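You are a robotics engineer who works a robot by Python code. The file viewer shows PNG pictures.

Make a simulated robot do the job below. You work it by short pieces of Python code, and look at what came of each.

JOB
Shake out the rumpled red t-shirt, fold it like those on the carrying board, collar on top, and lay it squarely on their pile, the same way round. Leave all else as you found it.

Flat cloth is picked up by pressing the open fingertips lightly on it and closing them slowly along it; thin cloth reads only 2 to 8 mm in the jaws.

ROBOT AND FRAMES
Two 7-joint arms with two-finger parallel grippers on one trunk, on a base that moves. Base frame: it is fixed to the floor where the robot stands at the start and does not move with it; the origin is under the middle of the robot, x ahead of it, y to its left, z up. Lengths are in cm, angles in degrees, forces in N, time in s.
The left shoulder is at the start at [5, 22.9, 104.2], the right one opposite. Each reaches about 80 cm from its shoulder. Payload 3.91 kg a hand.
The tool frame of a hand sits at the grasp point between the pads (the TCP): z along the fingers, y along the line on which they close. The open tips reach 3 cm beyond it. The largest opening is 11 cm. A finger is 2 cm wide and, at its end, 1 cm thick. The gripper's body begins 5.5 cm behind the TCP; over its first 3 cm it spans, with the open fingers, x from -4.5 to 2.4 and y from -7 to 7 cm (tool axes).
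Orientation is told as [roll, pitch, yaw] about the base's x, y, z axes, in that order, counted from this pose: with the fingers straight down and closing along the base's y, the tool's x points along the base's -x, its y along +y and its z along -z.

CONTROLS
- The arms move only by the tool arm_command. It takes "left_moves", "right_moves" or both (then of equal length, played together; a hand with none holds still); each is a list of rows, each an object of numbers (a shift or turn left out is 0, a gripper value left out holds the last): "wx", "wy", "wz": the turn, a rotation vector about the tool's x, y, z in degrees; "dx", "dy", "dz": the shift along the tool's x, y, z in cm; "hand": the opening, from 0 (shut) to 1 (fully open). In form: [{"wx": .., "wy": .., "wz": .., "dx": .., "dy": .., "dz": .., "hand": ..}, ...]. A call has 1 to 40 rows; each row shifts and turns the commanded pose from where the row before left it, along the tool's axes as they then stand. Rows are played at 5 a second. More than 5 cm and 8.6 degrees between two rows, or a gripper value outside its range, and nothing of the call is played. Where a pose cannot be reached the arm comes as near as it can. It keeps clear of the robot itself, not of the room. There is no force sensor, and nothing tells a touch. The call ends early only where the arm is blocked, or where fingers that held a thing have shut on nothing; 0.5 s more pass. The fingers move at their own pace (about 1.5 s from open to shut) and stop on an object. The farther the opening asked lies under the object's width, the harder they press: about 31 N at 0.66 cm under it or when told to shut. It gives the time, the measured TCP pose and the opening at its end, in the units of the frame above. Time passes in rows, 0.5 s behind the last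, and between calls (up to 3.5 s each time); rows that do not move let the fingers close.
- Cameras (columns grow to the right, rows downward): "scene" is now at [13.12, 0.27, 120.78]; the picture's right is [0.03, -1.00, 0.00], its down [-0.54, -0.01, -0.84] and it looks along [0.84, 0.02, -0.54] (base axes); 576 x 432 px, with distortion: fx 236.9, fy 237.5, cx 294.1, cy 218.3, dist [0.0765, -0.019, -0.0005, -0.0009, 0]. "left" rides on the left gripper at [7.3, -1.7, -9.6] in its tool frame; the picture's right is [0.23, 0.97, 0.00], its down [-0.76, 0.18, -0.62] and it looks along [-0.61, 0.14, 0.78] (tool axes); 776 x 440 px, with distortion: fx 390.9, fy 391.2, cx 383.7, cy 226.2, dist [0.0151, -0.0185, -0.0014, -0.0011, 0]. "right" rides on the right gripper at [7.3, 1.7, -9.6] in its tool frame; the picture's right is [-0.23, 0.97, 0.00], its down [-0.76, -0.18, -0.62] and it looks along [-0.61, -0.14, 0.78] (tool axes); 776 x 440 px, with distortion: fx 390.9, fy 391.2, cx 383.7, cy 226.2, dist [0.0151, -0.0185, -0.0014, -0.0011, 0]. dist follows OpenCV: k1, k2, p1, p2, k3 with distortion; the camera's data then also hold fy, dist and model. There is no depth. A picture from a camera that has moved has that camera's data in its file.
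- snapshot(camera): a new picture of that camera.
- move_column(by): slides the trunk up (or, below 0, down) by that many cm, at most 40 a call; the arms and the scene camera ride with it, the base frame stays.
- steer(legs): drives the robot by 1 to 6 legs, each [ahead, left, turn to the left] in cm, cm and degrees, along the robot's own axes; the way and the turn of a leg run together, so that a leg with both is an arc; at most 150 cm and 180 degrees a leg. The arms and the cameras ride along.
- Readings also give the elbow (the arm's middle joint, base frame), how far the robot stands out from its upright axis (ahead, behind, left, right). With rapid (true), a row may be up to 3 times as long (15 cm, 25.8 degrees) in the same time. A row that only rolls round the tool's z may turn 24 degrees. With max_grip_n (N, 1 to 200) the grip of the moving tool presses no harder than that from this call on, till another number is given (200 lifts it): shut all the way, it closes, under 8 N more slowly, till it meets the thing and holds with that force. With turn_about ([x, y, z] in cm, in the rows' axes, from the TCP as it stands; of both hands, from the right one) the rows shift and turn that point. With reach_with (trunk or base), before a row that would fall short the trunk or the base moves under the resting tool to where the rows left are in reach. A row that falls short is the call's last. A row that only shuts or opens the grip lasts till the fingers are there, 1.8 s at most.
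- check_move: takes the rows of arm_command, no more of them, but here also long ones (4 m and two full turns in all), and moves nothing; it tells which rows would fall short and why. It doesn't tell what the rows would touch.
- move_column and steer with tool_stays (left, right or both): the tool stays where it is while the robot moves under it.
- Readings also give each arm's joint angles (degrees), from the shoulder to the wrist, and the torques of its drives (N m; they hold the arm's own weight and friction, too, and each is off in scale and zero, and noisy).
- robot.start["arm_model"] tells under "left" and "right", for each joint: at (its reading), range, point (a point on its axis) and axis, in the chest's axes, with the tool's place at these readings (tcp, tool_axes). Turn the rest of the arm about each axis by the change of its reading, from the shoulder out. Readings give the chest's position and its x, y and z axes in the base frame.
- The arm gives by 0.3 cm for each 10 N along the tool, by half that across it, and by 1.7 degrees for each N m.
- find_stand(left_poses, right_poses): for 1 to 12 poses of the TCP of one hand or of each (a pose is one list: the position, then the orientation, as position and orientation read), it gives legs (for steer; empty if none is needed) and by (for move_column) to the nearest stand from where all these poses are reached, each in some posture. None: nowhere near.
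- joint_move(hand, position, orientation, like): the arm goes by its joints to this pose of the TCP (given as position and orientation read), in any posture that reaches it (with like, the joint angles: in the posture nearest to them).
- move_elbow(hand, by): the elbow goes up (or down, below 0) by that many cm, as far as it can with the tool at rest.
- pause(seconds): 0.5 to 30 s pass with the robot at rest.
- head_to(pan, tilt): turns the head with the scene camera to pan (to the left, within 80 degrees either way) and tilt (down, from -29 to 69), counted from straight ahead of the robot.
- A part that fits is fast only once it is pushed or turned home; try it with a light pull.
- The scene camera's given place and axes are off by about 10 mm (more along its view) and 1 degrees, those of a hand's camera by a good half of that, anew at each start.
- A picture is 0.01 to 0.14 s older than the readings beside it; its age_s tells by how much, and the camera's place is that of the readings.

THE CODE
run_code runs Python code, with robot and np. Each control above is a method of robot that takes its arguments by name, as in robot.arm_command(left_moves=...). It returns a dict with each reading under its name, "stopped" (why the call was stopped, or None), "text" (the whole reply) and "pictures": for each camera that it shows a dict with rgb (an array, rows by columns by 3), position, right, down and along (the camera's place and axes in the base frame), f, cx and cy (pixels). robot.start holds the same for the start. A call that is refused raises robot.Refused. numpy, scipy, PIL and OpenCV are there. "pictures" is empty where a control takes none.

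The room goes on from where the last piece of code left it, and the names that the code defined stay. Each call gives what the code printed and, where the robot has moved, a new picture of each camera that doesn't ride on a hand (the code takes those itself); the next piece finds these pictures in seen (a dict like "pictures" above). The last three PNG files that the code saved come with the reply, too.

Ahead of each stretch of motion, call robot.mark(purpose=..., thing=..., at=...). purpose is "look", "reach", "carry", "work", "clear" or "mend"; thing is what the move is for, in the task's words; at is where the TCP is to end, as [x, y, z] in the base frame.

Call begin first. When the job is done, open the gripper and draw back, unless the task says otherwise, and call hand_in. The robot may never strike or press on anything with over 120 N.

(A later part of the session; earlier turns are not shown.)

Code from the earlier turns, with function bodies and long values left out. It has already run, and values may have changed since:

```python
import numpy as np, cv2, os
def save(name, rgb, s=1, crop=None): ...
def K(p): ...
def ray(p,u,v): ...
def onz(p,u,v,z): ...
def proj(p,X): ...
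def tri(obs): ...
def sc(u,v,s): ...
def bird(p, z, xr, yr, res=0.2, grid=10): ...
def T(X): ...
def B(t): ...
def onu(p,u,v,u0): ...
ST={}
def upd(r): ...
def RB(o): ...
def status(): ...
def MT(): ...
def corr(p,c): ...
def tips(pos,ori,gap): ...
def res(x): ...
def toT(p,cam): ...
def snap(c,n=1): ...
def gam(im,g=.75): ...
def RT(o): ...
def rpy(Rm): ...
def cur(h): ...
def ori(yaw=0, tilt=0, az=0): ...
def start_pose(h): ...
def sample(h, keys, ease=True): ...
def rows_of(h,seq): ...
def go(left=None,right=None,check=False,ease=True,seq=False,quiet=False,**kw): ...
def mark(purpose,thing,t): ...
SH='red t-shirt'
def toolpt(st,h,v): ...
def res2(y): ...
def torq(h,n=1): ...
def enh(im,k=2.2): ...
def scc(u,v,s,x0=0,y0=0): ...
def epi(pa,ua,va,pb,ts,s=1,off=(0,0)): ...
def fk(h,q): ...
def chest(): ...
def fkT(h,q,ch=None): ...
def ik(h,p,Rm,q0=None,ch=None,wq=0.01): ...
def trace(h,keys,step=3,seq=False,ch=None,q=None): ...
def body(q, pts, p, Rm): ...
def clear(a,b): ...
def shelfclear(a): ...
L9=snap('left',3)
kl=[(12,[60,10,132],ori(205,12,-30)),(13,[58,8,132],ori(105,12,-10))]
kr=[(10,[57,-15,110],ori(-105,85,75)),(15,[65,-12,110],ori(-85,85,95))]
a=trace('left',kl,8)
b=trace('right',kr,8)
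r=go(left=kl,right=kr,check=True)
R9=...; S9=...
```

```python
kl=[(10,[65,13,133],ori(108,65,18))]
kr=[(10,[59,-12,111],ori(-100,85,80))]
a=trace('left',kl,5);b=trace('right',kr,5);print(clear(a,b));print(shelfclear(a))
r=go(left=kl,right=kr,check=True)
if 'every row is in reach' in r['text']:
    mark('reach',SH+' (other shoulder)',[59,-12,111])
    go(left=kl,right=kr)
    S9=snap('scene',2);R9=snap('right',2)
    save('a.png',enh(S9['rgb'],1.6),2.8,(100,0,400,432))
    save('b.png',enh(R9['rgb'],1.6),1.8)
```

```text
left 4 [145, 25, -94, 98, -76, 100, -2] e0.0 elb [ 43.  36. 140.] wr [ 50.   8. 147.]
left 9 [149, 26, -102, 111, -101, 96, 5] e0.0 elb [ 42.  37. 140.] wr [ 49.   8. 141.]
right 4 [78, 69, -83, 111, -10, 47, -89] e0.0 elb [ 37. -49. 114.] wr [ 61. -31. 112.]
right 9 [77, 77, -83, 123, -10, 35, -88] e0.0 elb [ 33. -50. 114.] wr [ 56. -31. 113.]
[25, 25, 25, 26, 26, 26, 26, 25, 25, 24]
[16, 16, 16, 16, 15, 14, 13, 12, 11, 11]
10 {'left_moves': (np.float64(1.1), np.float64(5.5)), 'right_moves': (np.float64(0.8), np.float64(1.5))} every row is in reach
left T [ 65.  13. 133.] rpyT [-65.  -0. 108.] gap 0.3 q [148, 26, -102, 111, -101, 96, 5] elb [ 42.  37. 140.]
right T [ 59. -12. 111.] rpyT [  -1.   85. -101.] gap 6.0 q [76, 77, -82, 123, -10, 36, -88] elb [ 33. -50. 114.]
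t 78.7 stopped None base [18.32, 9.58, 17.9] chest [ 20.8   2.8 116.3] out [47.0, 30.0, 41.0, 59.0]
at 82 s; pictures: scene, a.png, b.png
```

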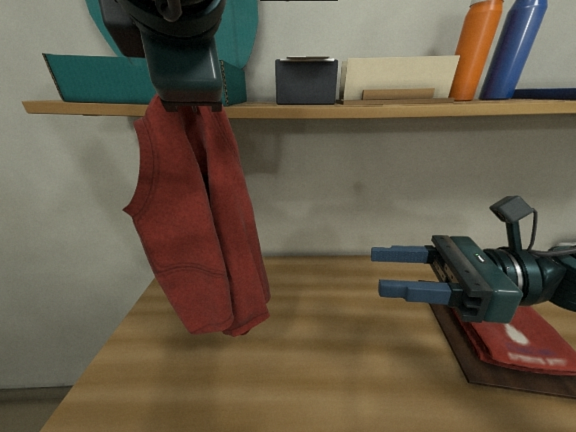

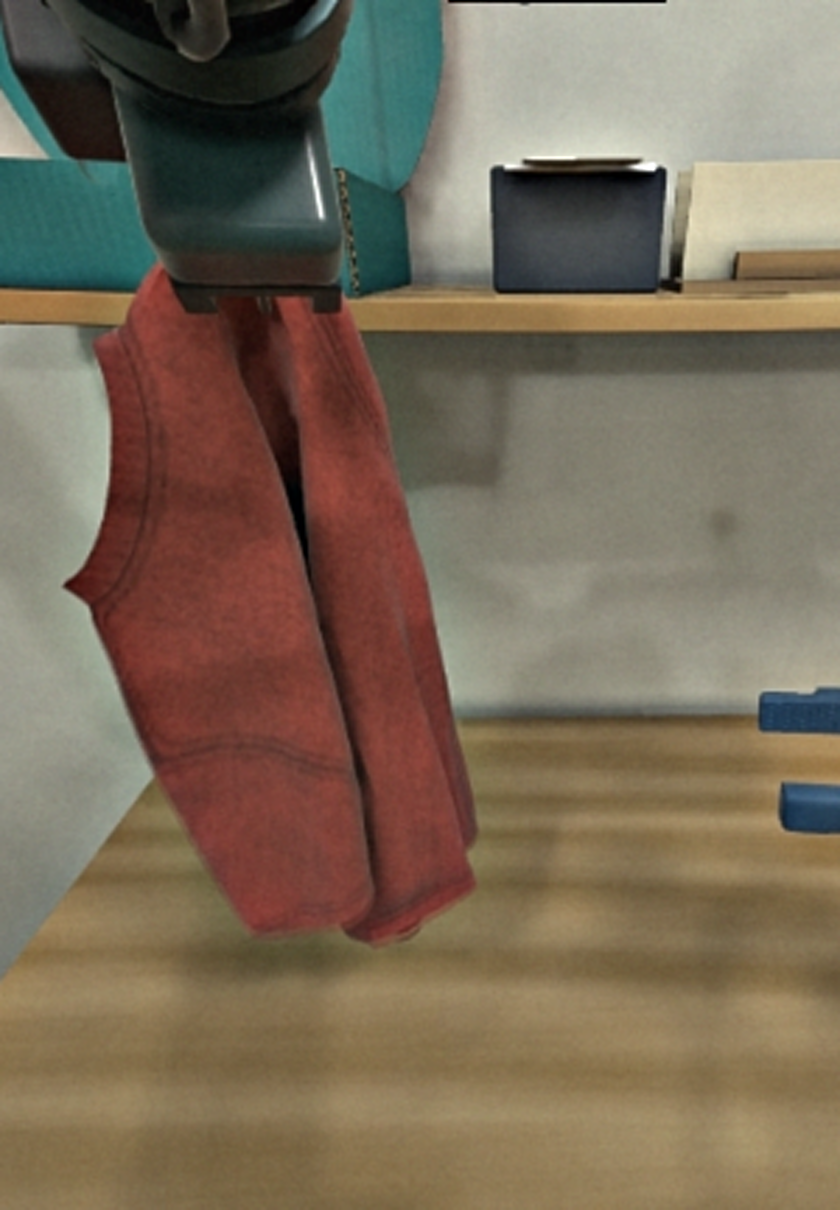

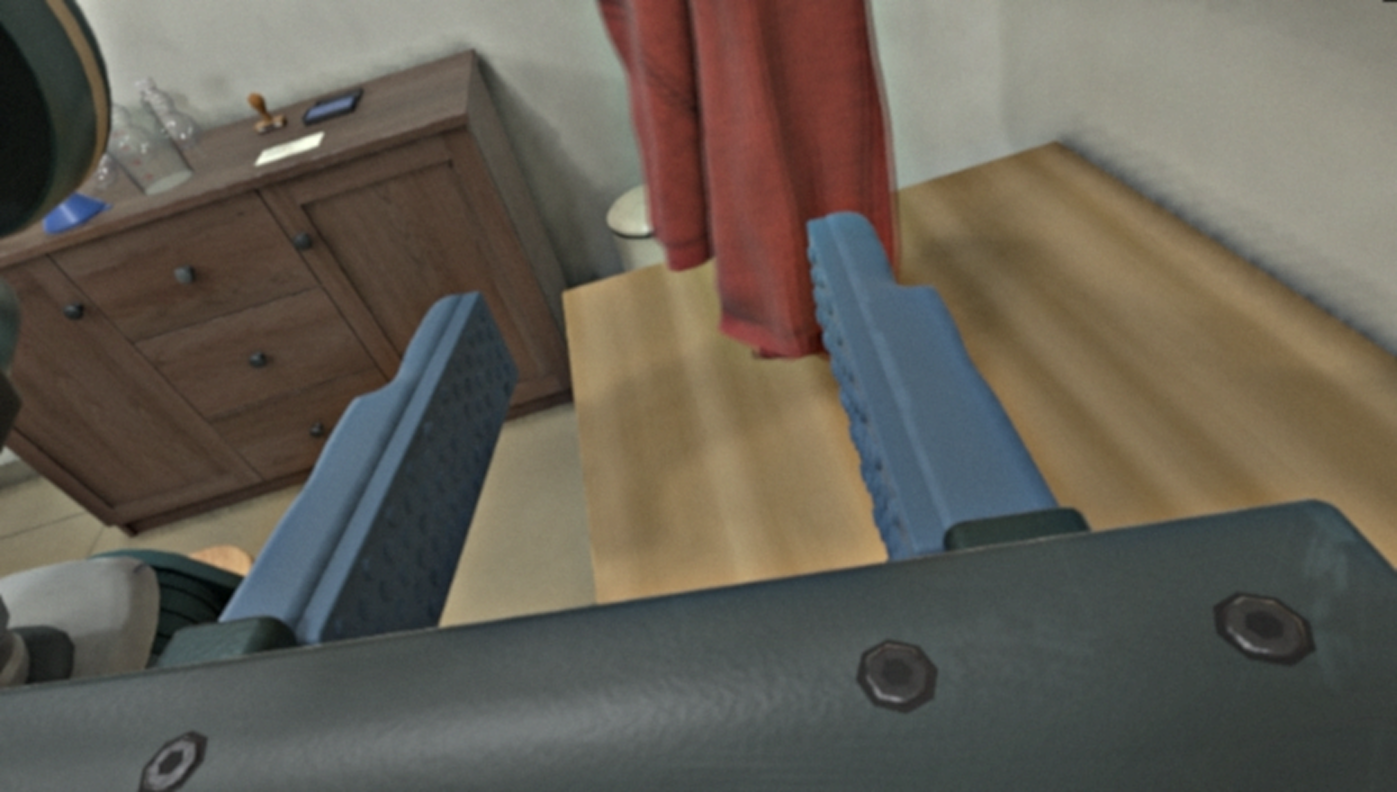

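```python
ch0=chest();chU=(ch0[0]+[0,0,10],ch0[1])
for nm,ch in(('now',ch0),('up10',chU)):
  q=np.array(ST['left_joint angles'],float)
  for p,o in [([65,8,130],(150,40,60)),([65,5,129],(200,28,110)),([65,3,128],(240,25,150)),([65,3,128],(270,20,180)),([60,3,128],(270,28,180))]:
    q,e=ik('left',np.array(p,float),ori(*o),q,ch);pts=fkT('left',q,ch)[2];print(nm,p,o,q.round(),round(e,2),pts[3].round(),pts[5].round())
  for p,o in [([59,-2,107],(-160,55,20)),([59,-2,107],(-140,70,40))]:
    q,e=ik('right',np.array(p,float),ori(*o),None,ch);pts=fkT('right',q,ch)[2];print(nm,'R',p,o,q.round(),round(e,2),pts[3].round(),pts[5].round())
```

```text
now [65, 8, 130] (150, 40, 60) [ 144.    1. -111.   73.  -69.  114.   26.] 0.04 [ 45.  24. 141.] [ 59.  -3. 145.]
now [65, 5, 129] (200, 28, 110) [ 149.  -16. -146.   51.  -23.  114.   53.] 1.64 [ 43.  16. 141.] [ 66.  -2. 146.]
now [65, 3, 128] (240, 25, 150) [ 145.  -12. -146.   48.   -8.  114.   96.] 2.54 [ 45.  17. 140.] [ 69.   1. 145.]
now [65, 3, 128] (270, 20, 180) [ 143.  -10. -146.   45.   -2.  114.  126.] 0.44 [ 46.  19. 139.] [ 71.   3. 146.]
now [60, 3, 128] (270, 28, 180) [ 146.   -5. -140.   57.    1.  114.  132.] 0.38 [ 45.  21. 141.] [ 69.   3. 145.]
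now R [59, -2, 107] (-160, 55, 20) [ 108.   33. -101.  143.   42.  -79.  -82.] 0.08 [ 51. -36. 124.] [ 44.  -7. 118.]
now R [59, -2, 107] (-140, 70, 40) [  92.   51.  -99.  143.   18.  -49. -100.] 1.59 [ 46. -43. 117.] [ 47. -14. 114.]
up10 [65, 8, 130] (150, 40, 60) [ 134.    5. -108.   88.  -75.  110.   41.] 0.02 [ 49.  26. 147.] [ 59.  -3. 145.]
up10 [65, 5, 129] (200, 28, 110) [ 131.   -5. -119.   62.  -47.  114.   74.] 0.03 [ 50.  21. 146.] [ 68.  -3. 146.]
up10 [65, 3, 128] (240, 25, 150) [ 128.   -5. -123.   55.  -30.  112.  110.] 0.01 [ 51.  21. 145.] [ 72.  -1. 145.]
up10 [65, 3, 128] (270, 20, 180) [ 133.    1. -128.   63.  -21.   99.  137.] 0.02 [ 50.  24. 147.] [ 72.   3. 146.]
up10 [60, 3, 128] (270, 28, 180) [ 135.    4. -126.   72.  -15.  100.  141.] 0.01 [ 49.  25. 148.] [ 69.   3. 145.]
up10 R [59, -2, 107] (-160, 55, 20) [  77.   34. -100.  140.   15.  -85.  -91.] 0.09 [ 51. -37. 120.] [ 44.  -7. 118.]
up10 R [59, -2, 107] (-140, 70, 40) [  63.   51.  -96.  140.   -9.  -51. -102.] 0.07 [ 43. -43. 116.] [ 45. -14. 113.]
at 82 s; pictures: none, as the robot has not moved
```

```python
mark('reach',SH+' (other shoulder)',[56,-15,108])
upd(robot.move_column(by=10))
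kl=[(7,[62,9,135],ori(150,42,60)),(7,[60,7,131],ori(200,30,110)),(6,[60,6,130],ori(243,27,153)),(5,[60,6,129.5],ori(278,27,188))]
kr=[(25,[56,-15,108],ori(-105,85,75))]
a=trace('left',kl,6);b=trace('right',kr,12);print(clear(a,b));print(shelfclear(a))
r=go(left=kl,right=kr,check=True)
if 'every row is in reach' in r['text'] and min(shelfclear(a))>2:
    go(left=kl,right=kr)
    S9=snap('scene',1);R9=snap('right',1)
    save('a.png',enh(S9['rgb'],1.3),2.8,(130,0,430,432))
    save('b.png',enh(R9['rgb'],1.3),1.8)
```

```text
left 5 [142, 8, -105, 92, -75, 113, 34] e0.0 elb [ 46.  28. 150.] wr [ 54.  -1. 149.]
left 11 [141, 0, -116, 79, -48, 114, 68] e0.0 elb [ 47.  23. 150.] wr [ 61.  -3. 148.]
left 17 [139, 0, -124, 71, -28, 111, 103] e0.0 elb [ 48.  24. 149.] wr [ 67.   0. 147.]
left 23 [142, 5, -133, 76, -11, 100, 136] e0.0 elb [ 47.  27. 150.] wr [ 69.   6. 146.]
left 24 [143, 6, -135, 77, -9, 97, 141] e0.0 elb [ 46.  27. 150.] wr [ 69.   7. 146.]
right 11 [68, 80, -86, 124, -3, 35, -106] e0.0 elb [ 31. -51. 124.] wr [ 54. -32. 116.]
right 23 [57, 81, -89, 121, 4, 36, -124] e0.0 elb [ 30. -51. 122.] wr [ 51. -33. 110.]
right 24 [57, 81, -89, 121, 5, 36, -125] e0.0 elb [ 30. -51. 122.] wr [ 51. -33. 110.]
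[24, 24, 23, 22, 20, 20, 19, 19, 19, 19, 19, 19, 20, 20, 21, 22, 23, 23, 23, 24, 24, 24, 24, 24, 25]
[11, 11, 12, 13, 13, 12, 11, 10, 9, 8, 8, 7, 7, 7, 6, 6, 7, 7, 7, 6, 6, 6, 5, 5, 5]
25 {'left_moves': (np.float64(1.8), np.float64(7.3)), 'right_moves': (np.float64(0.7), np.float64(0.2))} every row is in reach
left T [ 59.9   6.  129.6] rpyT [-27.   0. -82.] gap 0.3 q [141, 8, -131, 77, -12, 98, 144] elb [ 47.  28. 149.]
right T [ 56.  -15.  108.1] rpyT [   1.   85. -104.] gap 6.0 q [55, 81, -87, 122, 4, 36, -124] elb [ 30. -51. 122.]
t 89.1 stopped None base [18.32, 9.58, 17.9] chest [ 20.8   2.9 126.2] out [53.0, 30.0, 33.0, 60.0]
at 91 s; pictures: scene, a.png, b.png
```

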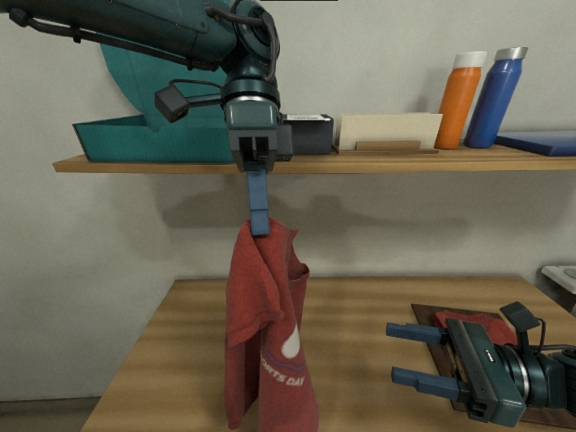

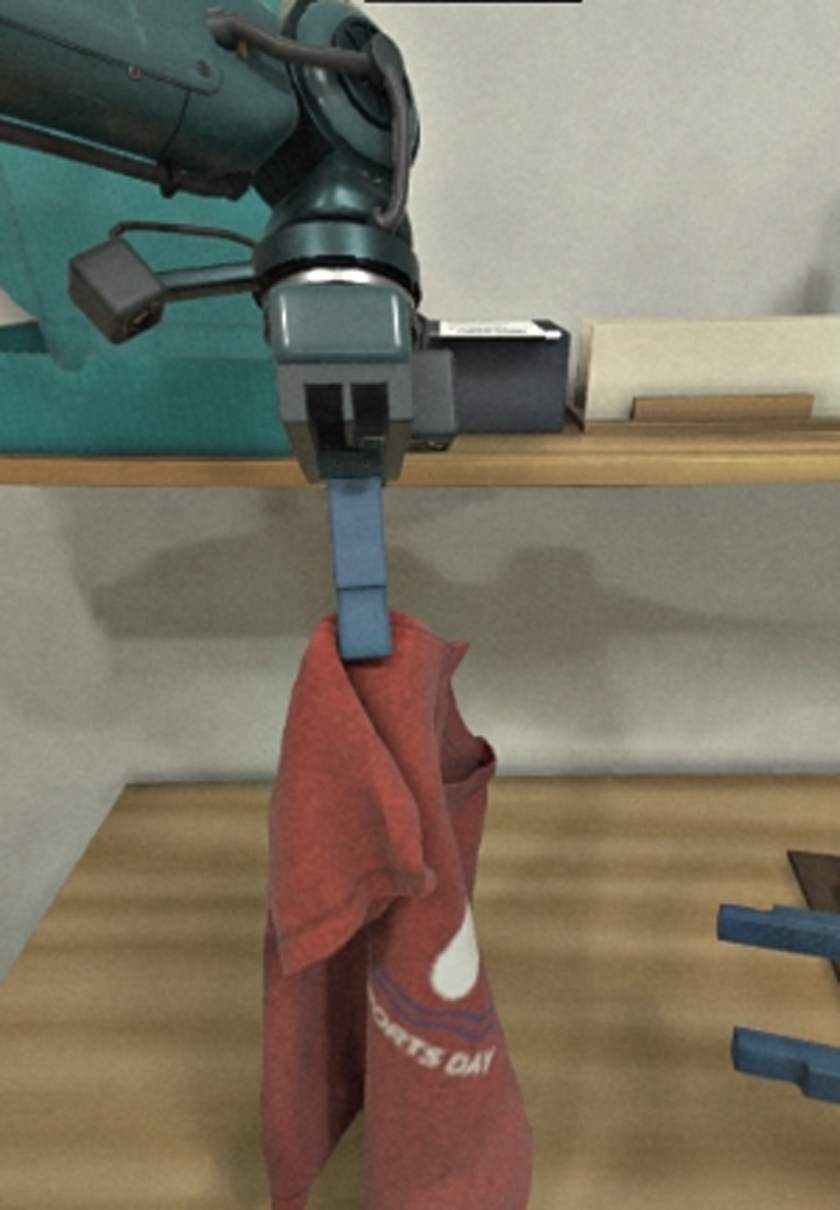

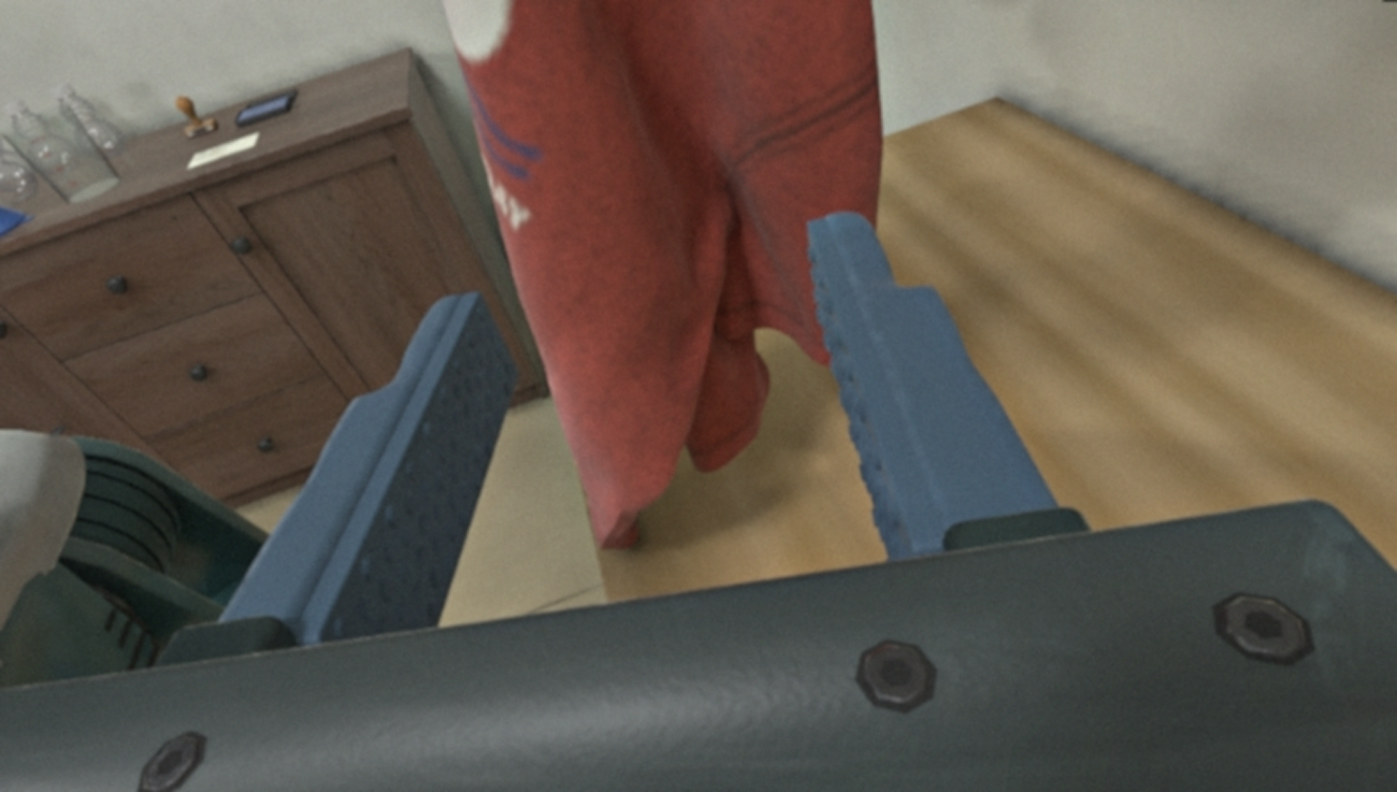

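```python
L9=snap('left',2);R9=snap('right',2);S9=snap('scene',2)
save('c.png',enh(L9['rgb'],1.6),1.8);save('b.png',enh(R9['rgb'],1.6),1.8)
print('seam edge');epi(R9,*scc(878,85,1.8),S9,np.arange(26,40,2),2.8,(130,0))
print('armpit');epi(R9,*scc(732,165,1.8),S9,np.arange(26,40,2),2.8,(130,0))
print('collar B');epi(S9,*scc(492,765,2.8,130),L9,np.arange(32,46,2),1.8)
print('flame',tri([(R9,*scc(480,62,1.8)),(S9,*scc(460,998,2.8,130))]))
```

```text
seam edge
   [ 66.7  -1.7 105.9] [509. 858.]
   [ 67.6  -0.  105.2] [484. 856.]
   [ 68.4   1.6 104.4] [460. 854.]
   [ 69.3   3.3 103.7] [437. 852.]
   [ 70.1   5.  103. ] [415. 851.]
   [ 70.9   6.6 102.2] [394. 850.]
   [ 71.8   8.3 101.5] [374. 848.]
armpit
   [ 61.8  -0.5 104.4] [496. 940.]
   [ 62.2   1.3 103.6] [468. 943.]
   [ 62.7   3.  102.7] [440. 945.]
   [ 63.1   4.8 101.9] [414. 948.]
   [ 63.6   6.5 101. ] [388. 951.]
   [ 64.    8.3 100.2] [363. 954.]
   [64.5 10.  99.3] [339. 956.]
collar B
   [ 58.4   0.4 121.3] [686. 401.]
   [ 59.9   0.3 120. ] [740. 410.]
   [ 61.4   0.2 118.7] [790. 418.]
   [6.290e+01 1.000e-01 1.174e+02] [837. 426.]
   [ 6.440e+01 -1.000e-01  1.161e+02] [880. 433.]
   [ 65.9  -0.2 114.8] [921. 440.]
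   [ 67.4  -0.3 113.5] [959. 446.]
flame (array([ 54.99,   1.94, 109.39]), [0.09, 0.09])
at 91 s; pictures: c.png, b.png
```

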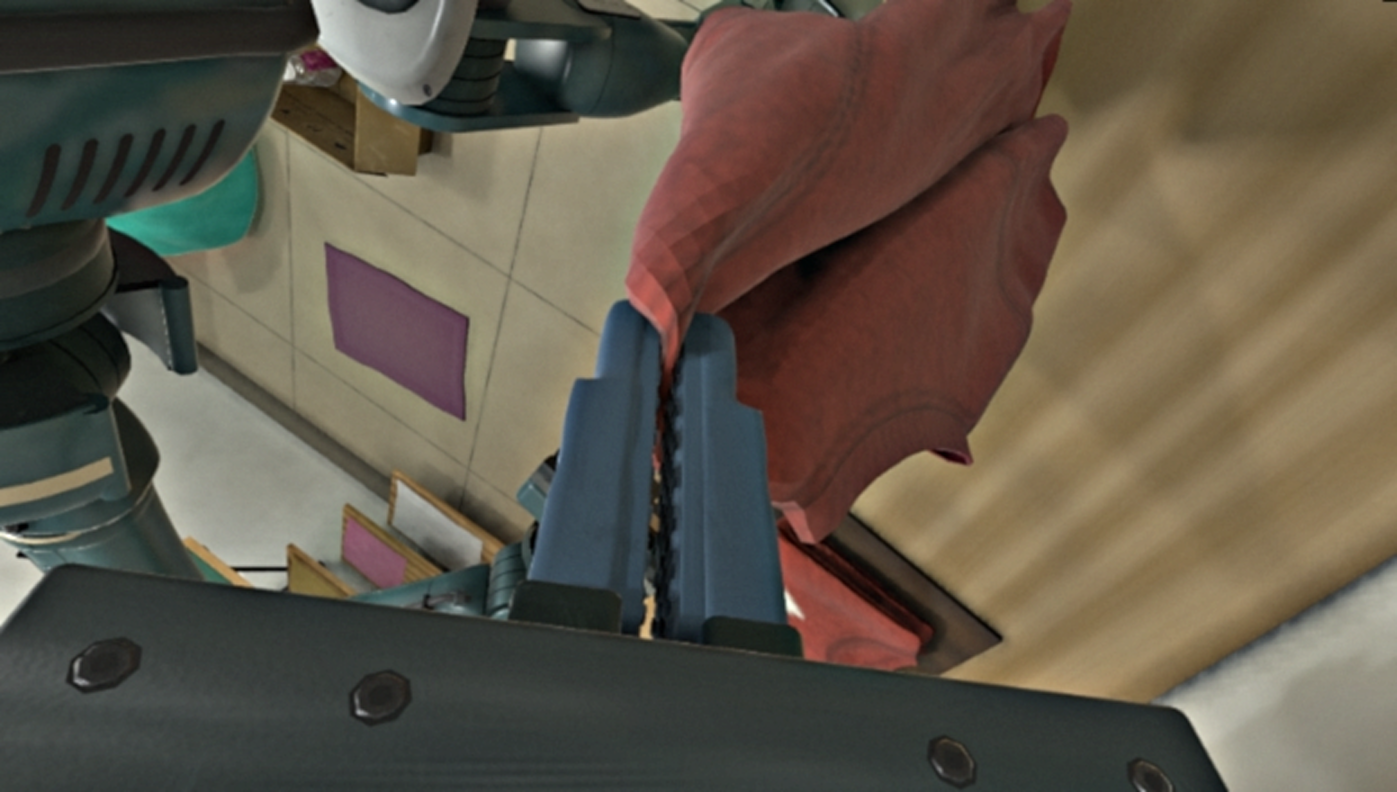

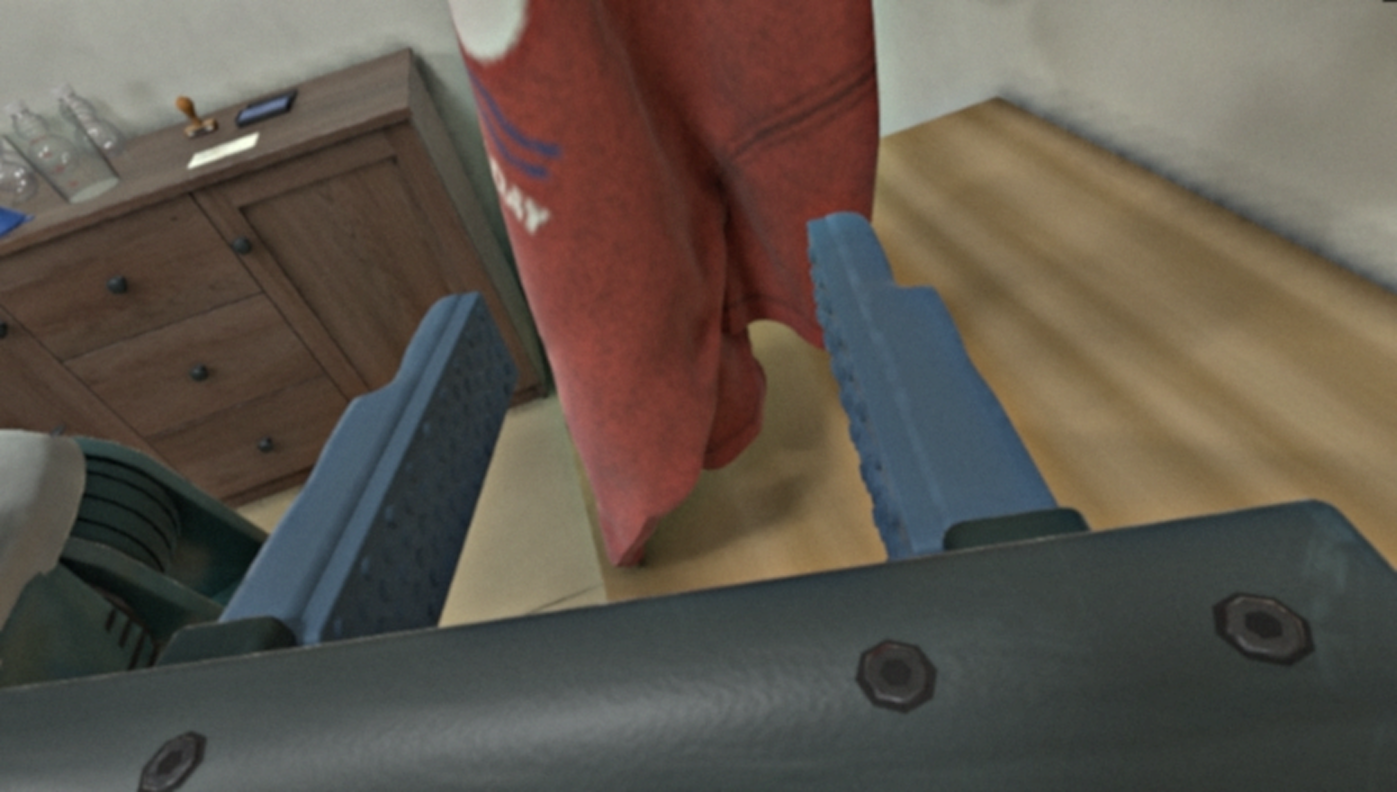

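```python
kl=[(10,[60,7,130.5],ori(235,26,145))]
kr=[(10,[69,-14,107],ori(-70,85,110))]
r=go(left=kl,right=kr,check=True)
if 'every row is in reach' in r['text']:
    mark('reach',SH+' (other shoulder)',[69,-14,107])
    go(left=kl,right=kr)
    S9=snap('scene',1);R9=snap('right',1);L9=snap('left',1)
    save('a.png',enh(S9['rgb'],1.3),2.8,(150,0,450,432))
    save('b.png',enh(R9['rgb'],1.3),1.8);save('c.png',enh(L9['rgb'],1.3),1.8)
```

```text
10 {'left_moves': (np.float64(0.2), np.float64(4.3)), 'right_moves': (np.float64(1.7), np.float64(3.5))} every row is in reach
left T [ 60.    7.  130.5] rpyT [ -26.    0. -125.] gap 0.3 q [137, 5, -121, 73, -29, 110, 110] elb [ 48.  26. 148.]
right T [ 69.1 -14.  107. ] rpyT [  4.  85. -66.] gap 6.0 q [71, 41, -90, 61, -12, 89, -108] elb [ 48. -39. 118.]
t 93.8 stopped None base [18.32, 9.58, 17.9] chest [ 20.8   2.9 126.2] out [61.0, 30.0, 31.0, 47.0]
at 96 s; pictures: scene, a.png, b.png, c.png
```

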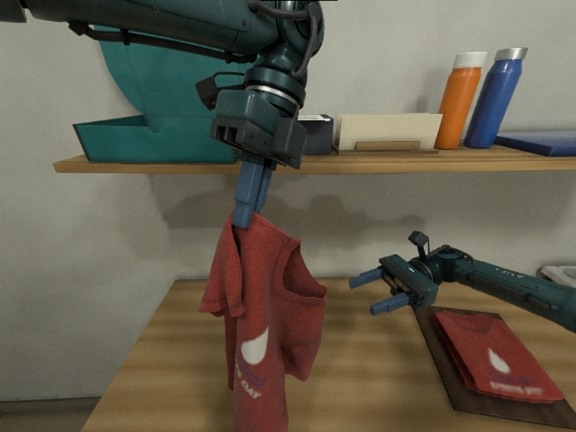

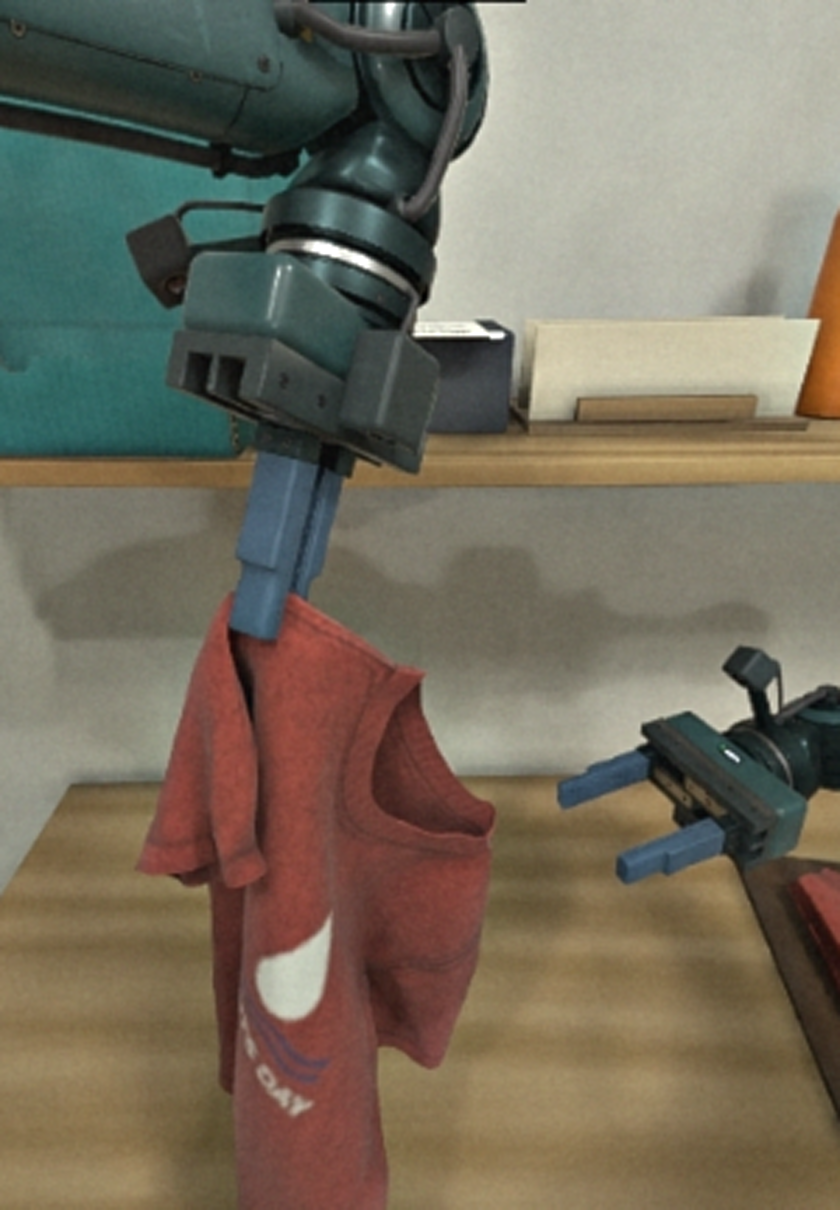

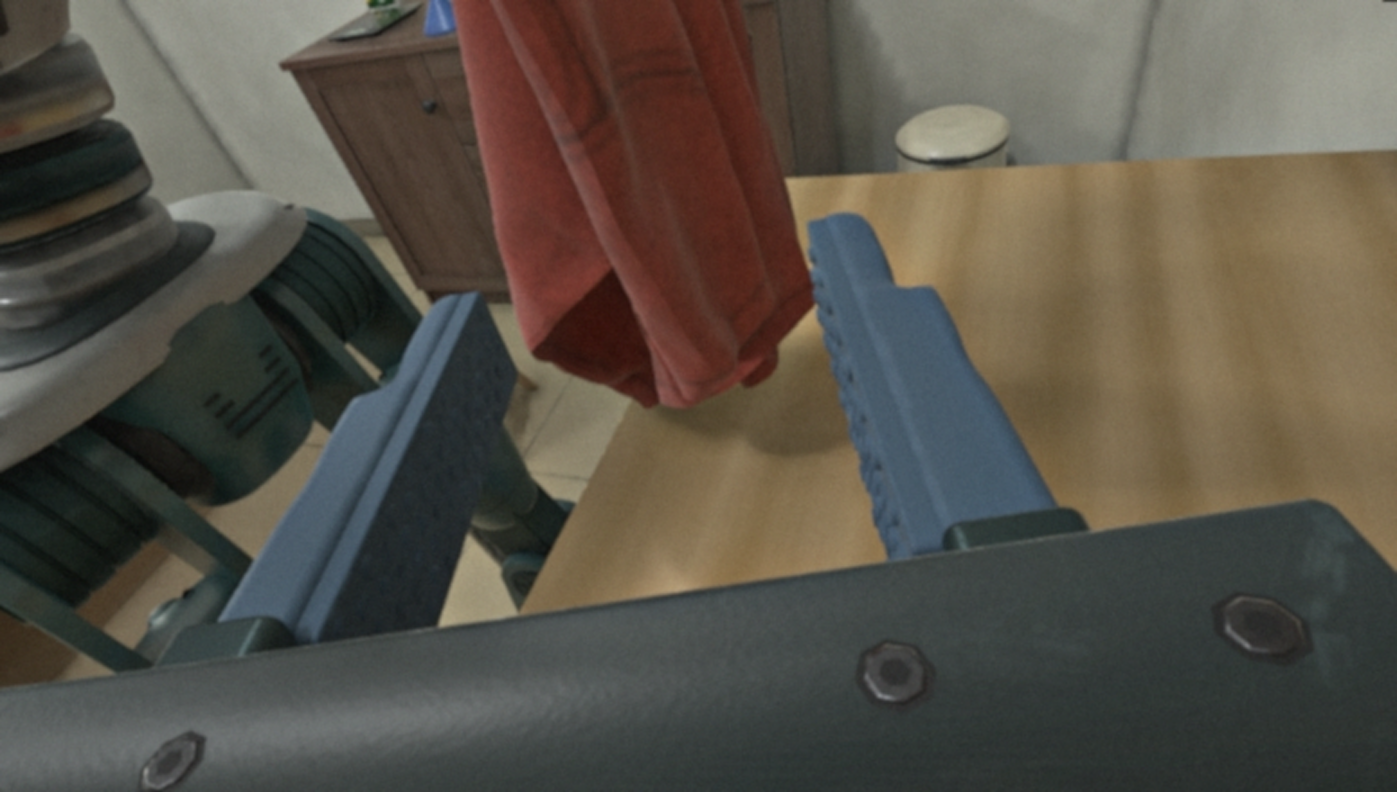

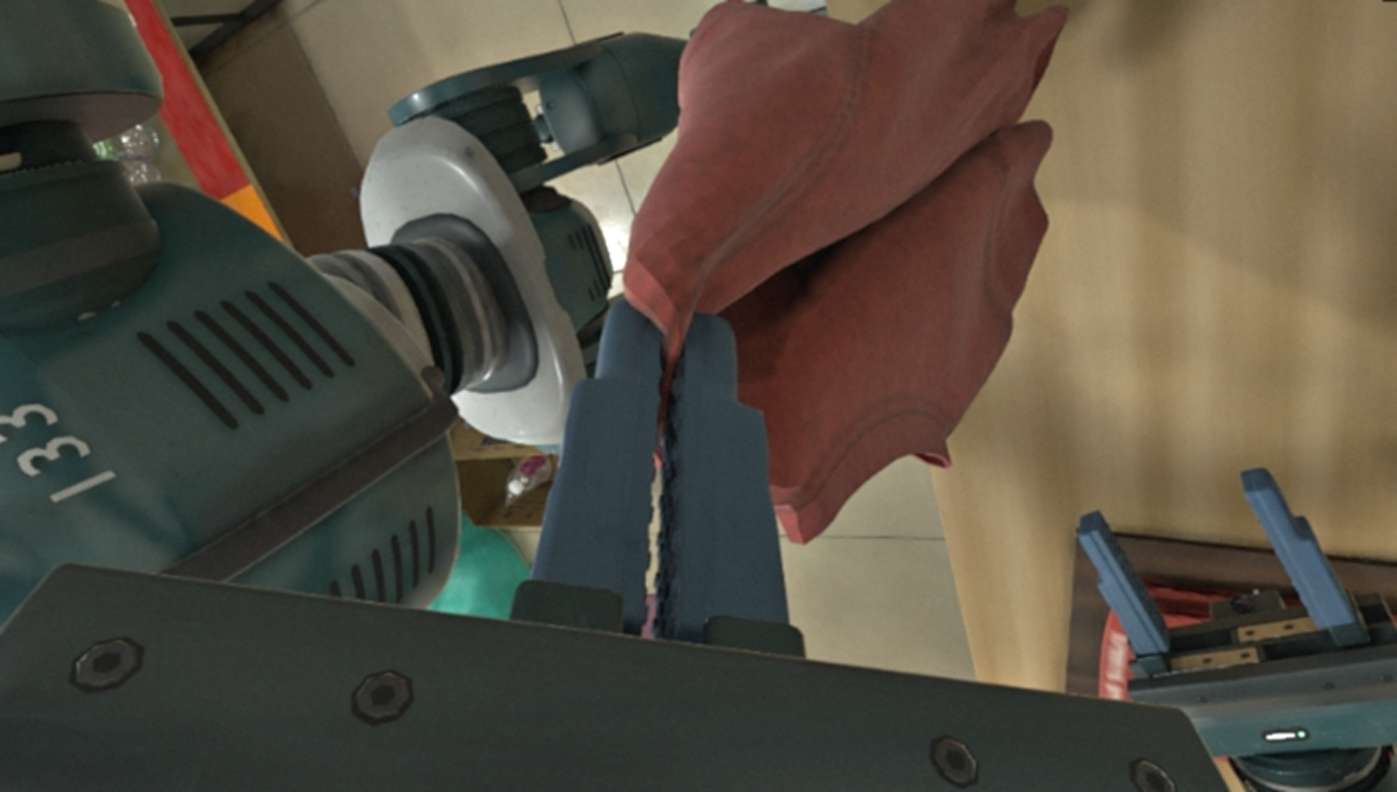

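```python
print('seam at edge',tri([(R9,*scc(600,118,1.8)),(S9,*scc(480,945,2.8,150))]),tri([(R9,*scc(600,118,1.8)),(S9,*scc(480,945,2.8,150)),(L9,*scc(1012,318,1.8))]))
print('collar B',tri([(L9,*scc(950,465,1.8)),(S9,*scc(493,815,2.8,150))]))
print('collar A',tri([(L9,*scc(800,543,1.8)),(S9,*scc(422,672,2.8,150))]))
print('sleeve end',tri([(R9,*scc(680,405,1.8)),(S9,*scc(435,1067,2.8,150))]))
R10=snap('right',1);S10=snap('scene',1)
save('b.png',np.hstack([enh(R9['rgb'],2)[0:240,240:460],enh(R10['rgb'],2)[0:240,240:460]]),3.5)
save('a.png',np.hstack([enh(S9['rgb'],2)[220:400,240:350],enh(S10['rgb'],2)[220:400,240:350]]),5)
```

```text
seam at edge (array([ 61.65,  -2.05, 105.88]), [1.21, 1.21]) (array([ 62.14,  -1.83, 105.52]), [1.06, 1.54, 0.87])
collar B (array([ 61.14,  -3.01, 115.49]), [0.03, 0.03])
collar A (array([ 59.49,   1.13, 125.79]), [0.03, 0.03])
sleeve end (array([61.29, -0.23, 92.4 ]), [0.14, 0.14])
at 96 s; pictures: b.png, a.png
```

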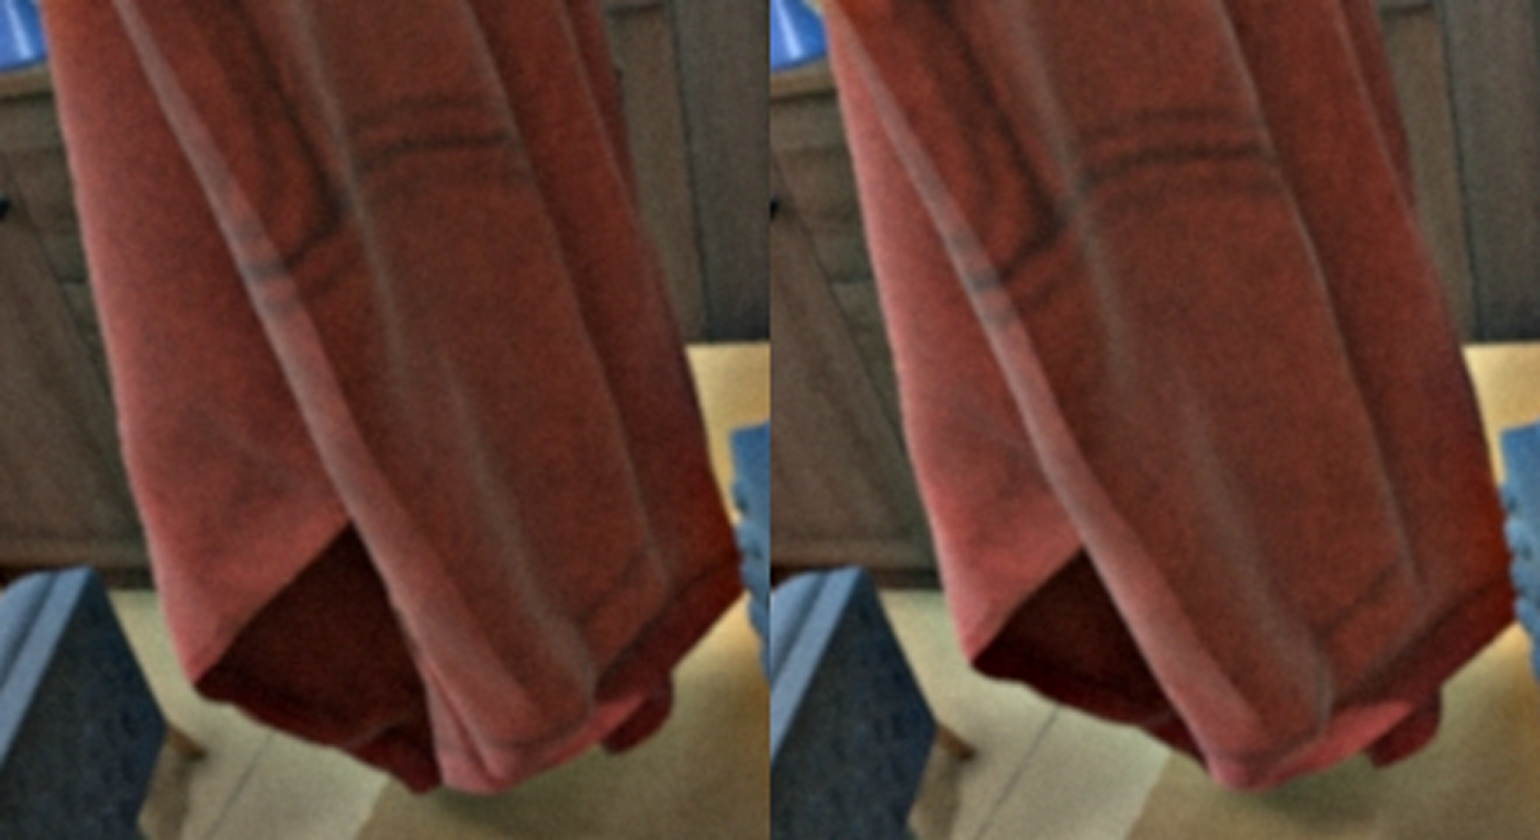

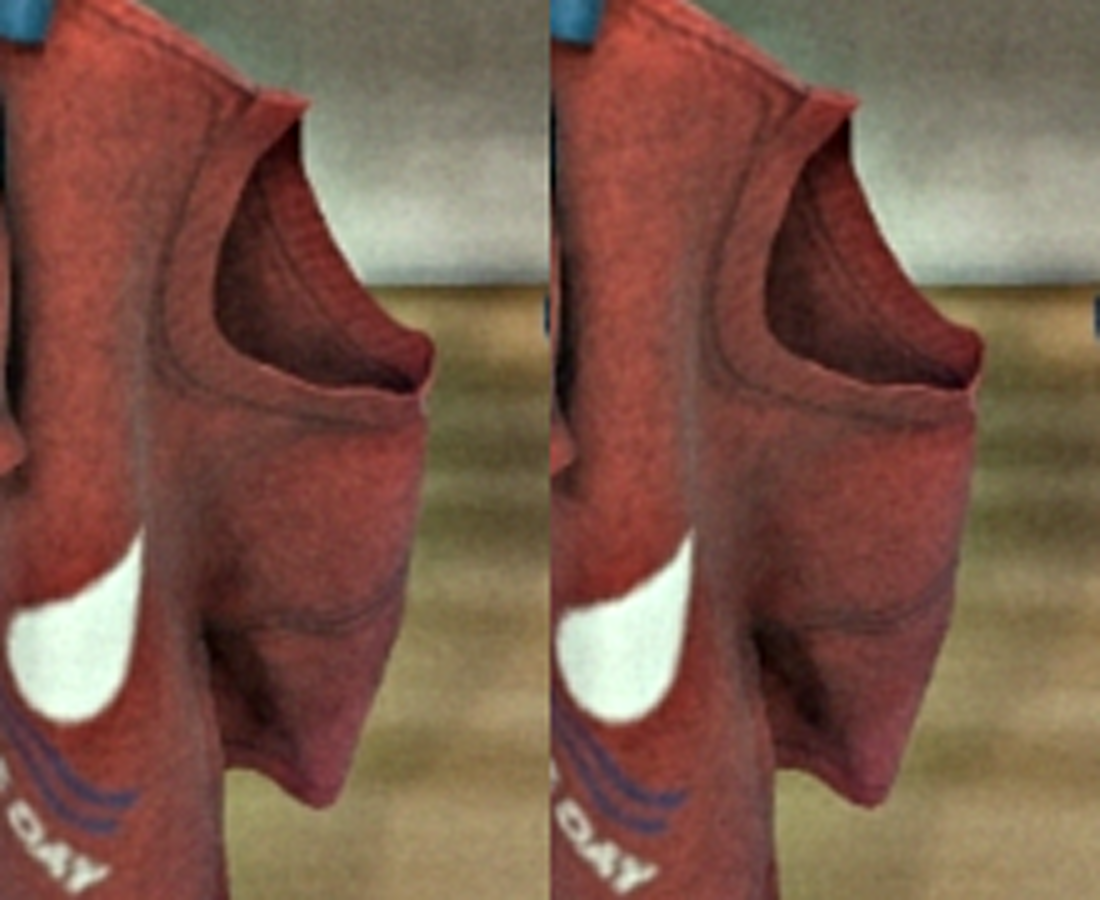

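```python
mark('reach',SH+' (other shoulder)',[62.5,-2.8,107.7])
go(right=[(4,[63.4,-8,107.7],ori(-83,88,97),5.5),(3,[62.5,-2.8,107.7],ori(-85,88,95))])
S9=snap('scene',1);R9=snap('right',1);L9=snap('left',1)
save('a.png',enh(S9['rgb'],1.3),4,(200,180,420,400))
save('b.png',enh(R9['rgb'],1.3),1.8);save('c.png',enh(L9['rgb'],1.3),1.8)
```

```text
left T [ 60.    7.  130.5] rpyT [ -26.    0. -125.] gap 0.3 q [137, 5, -121, 73, -29, 110, 110] elb [ 48.  26. 148.]
right T [ 62.5  -2.8 107.6] rpyT [ -7.  88. -93.] gap 5.4 q [64, 49, -88, 98, -8, 46, -109] elb [ 44. -43. 117.]
t 97.7 stopped None base [18.32, 9.58, 17.9] chest [ 20.8   2.9 126.2] out [52.0, 30.0, 31.0, 51.0]
at 98 s; pictures: scene, a.png, b.png, c.png
```

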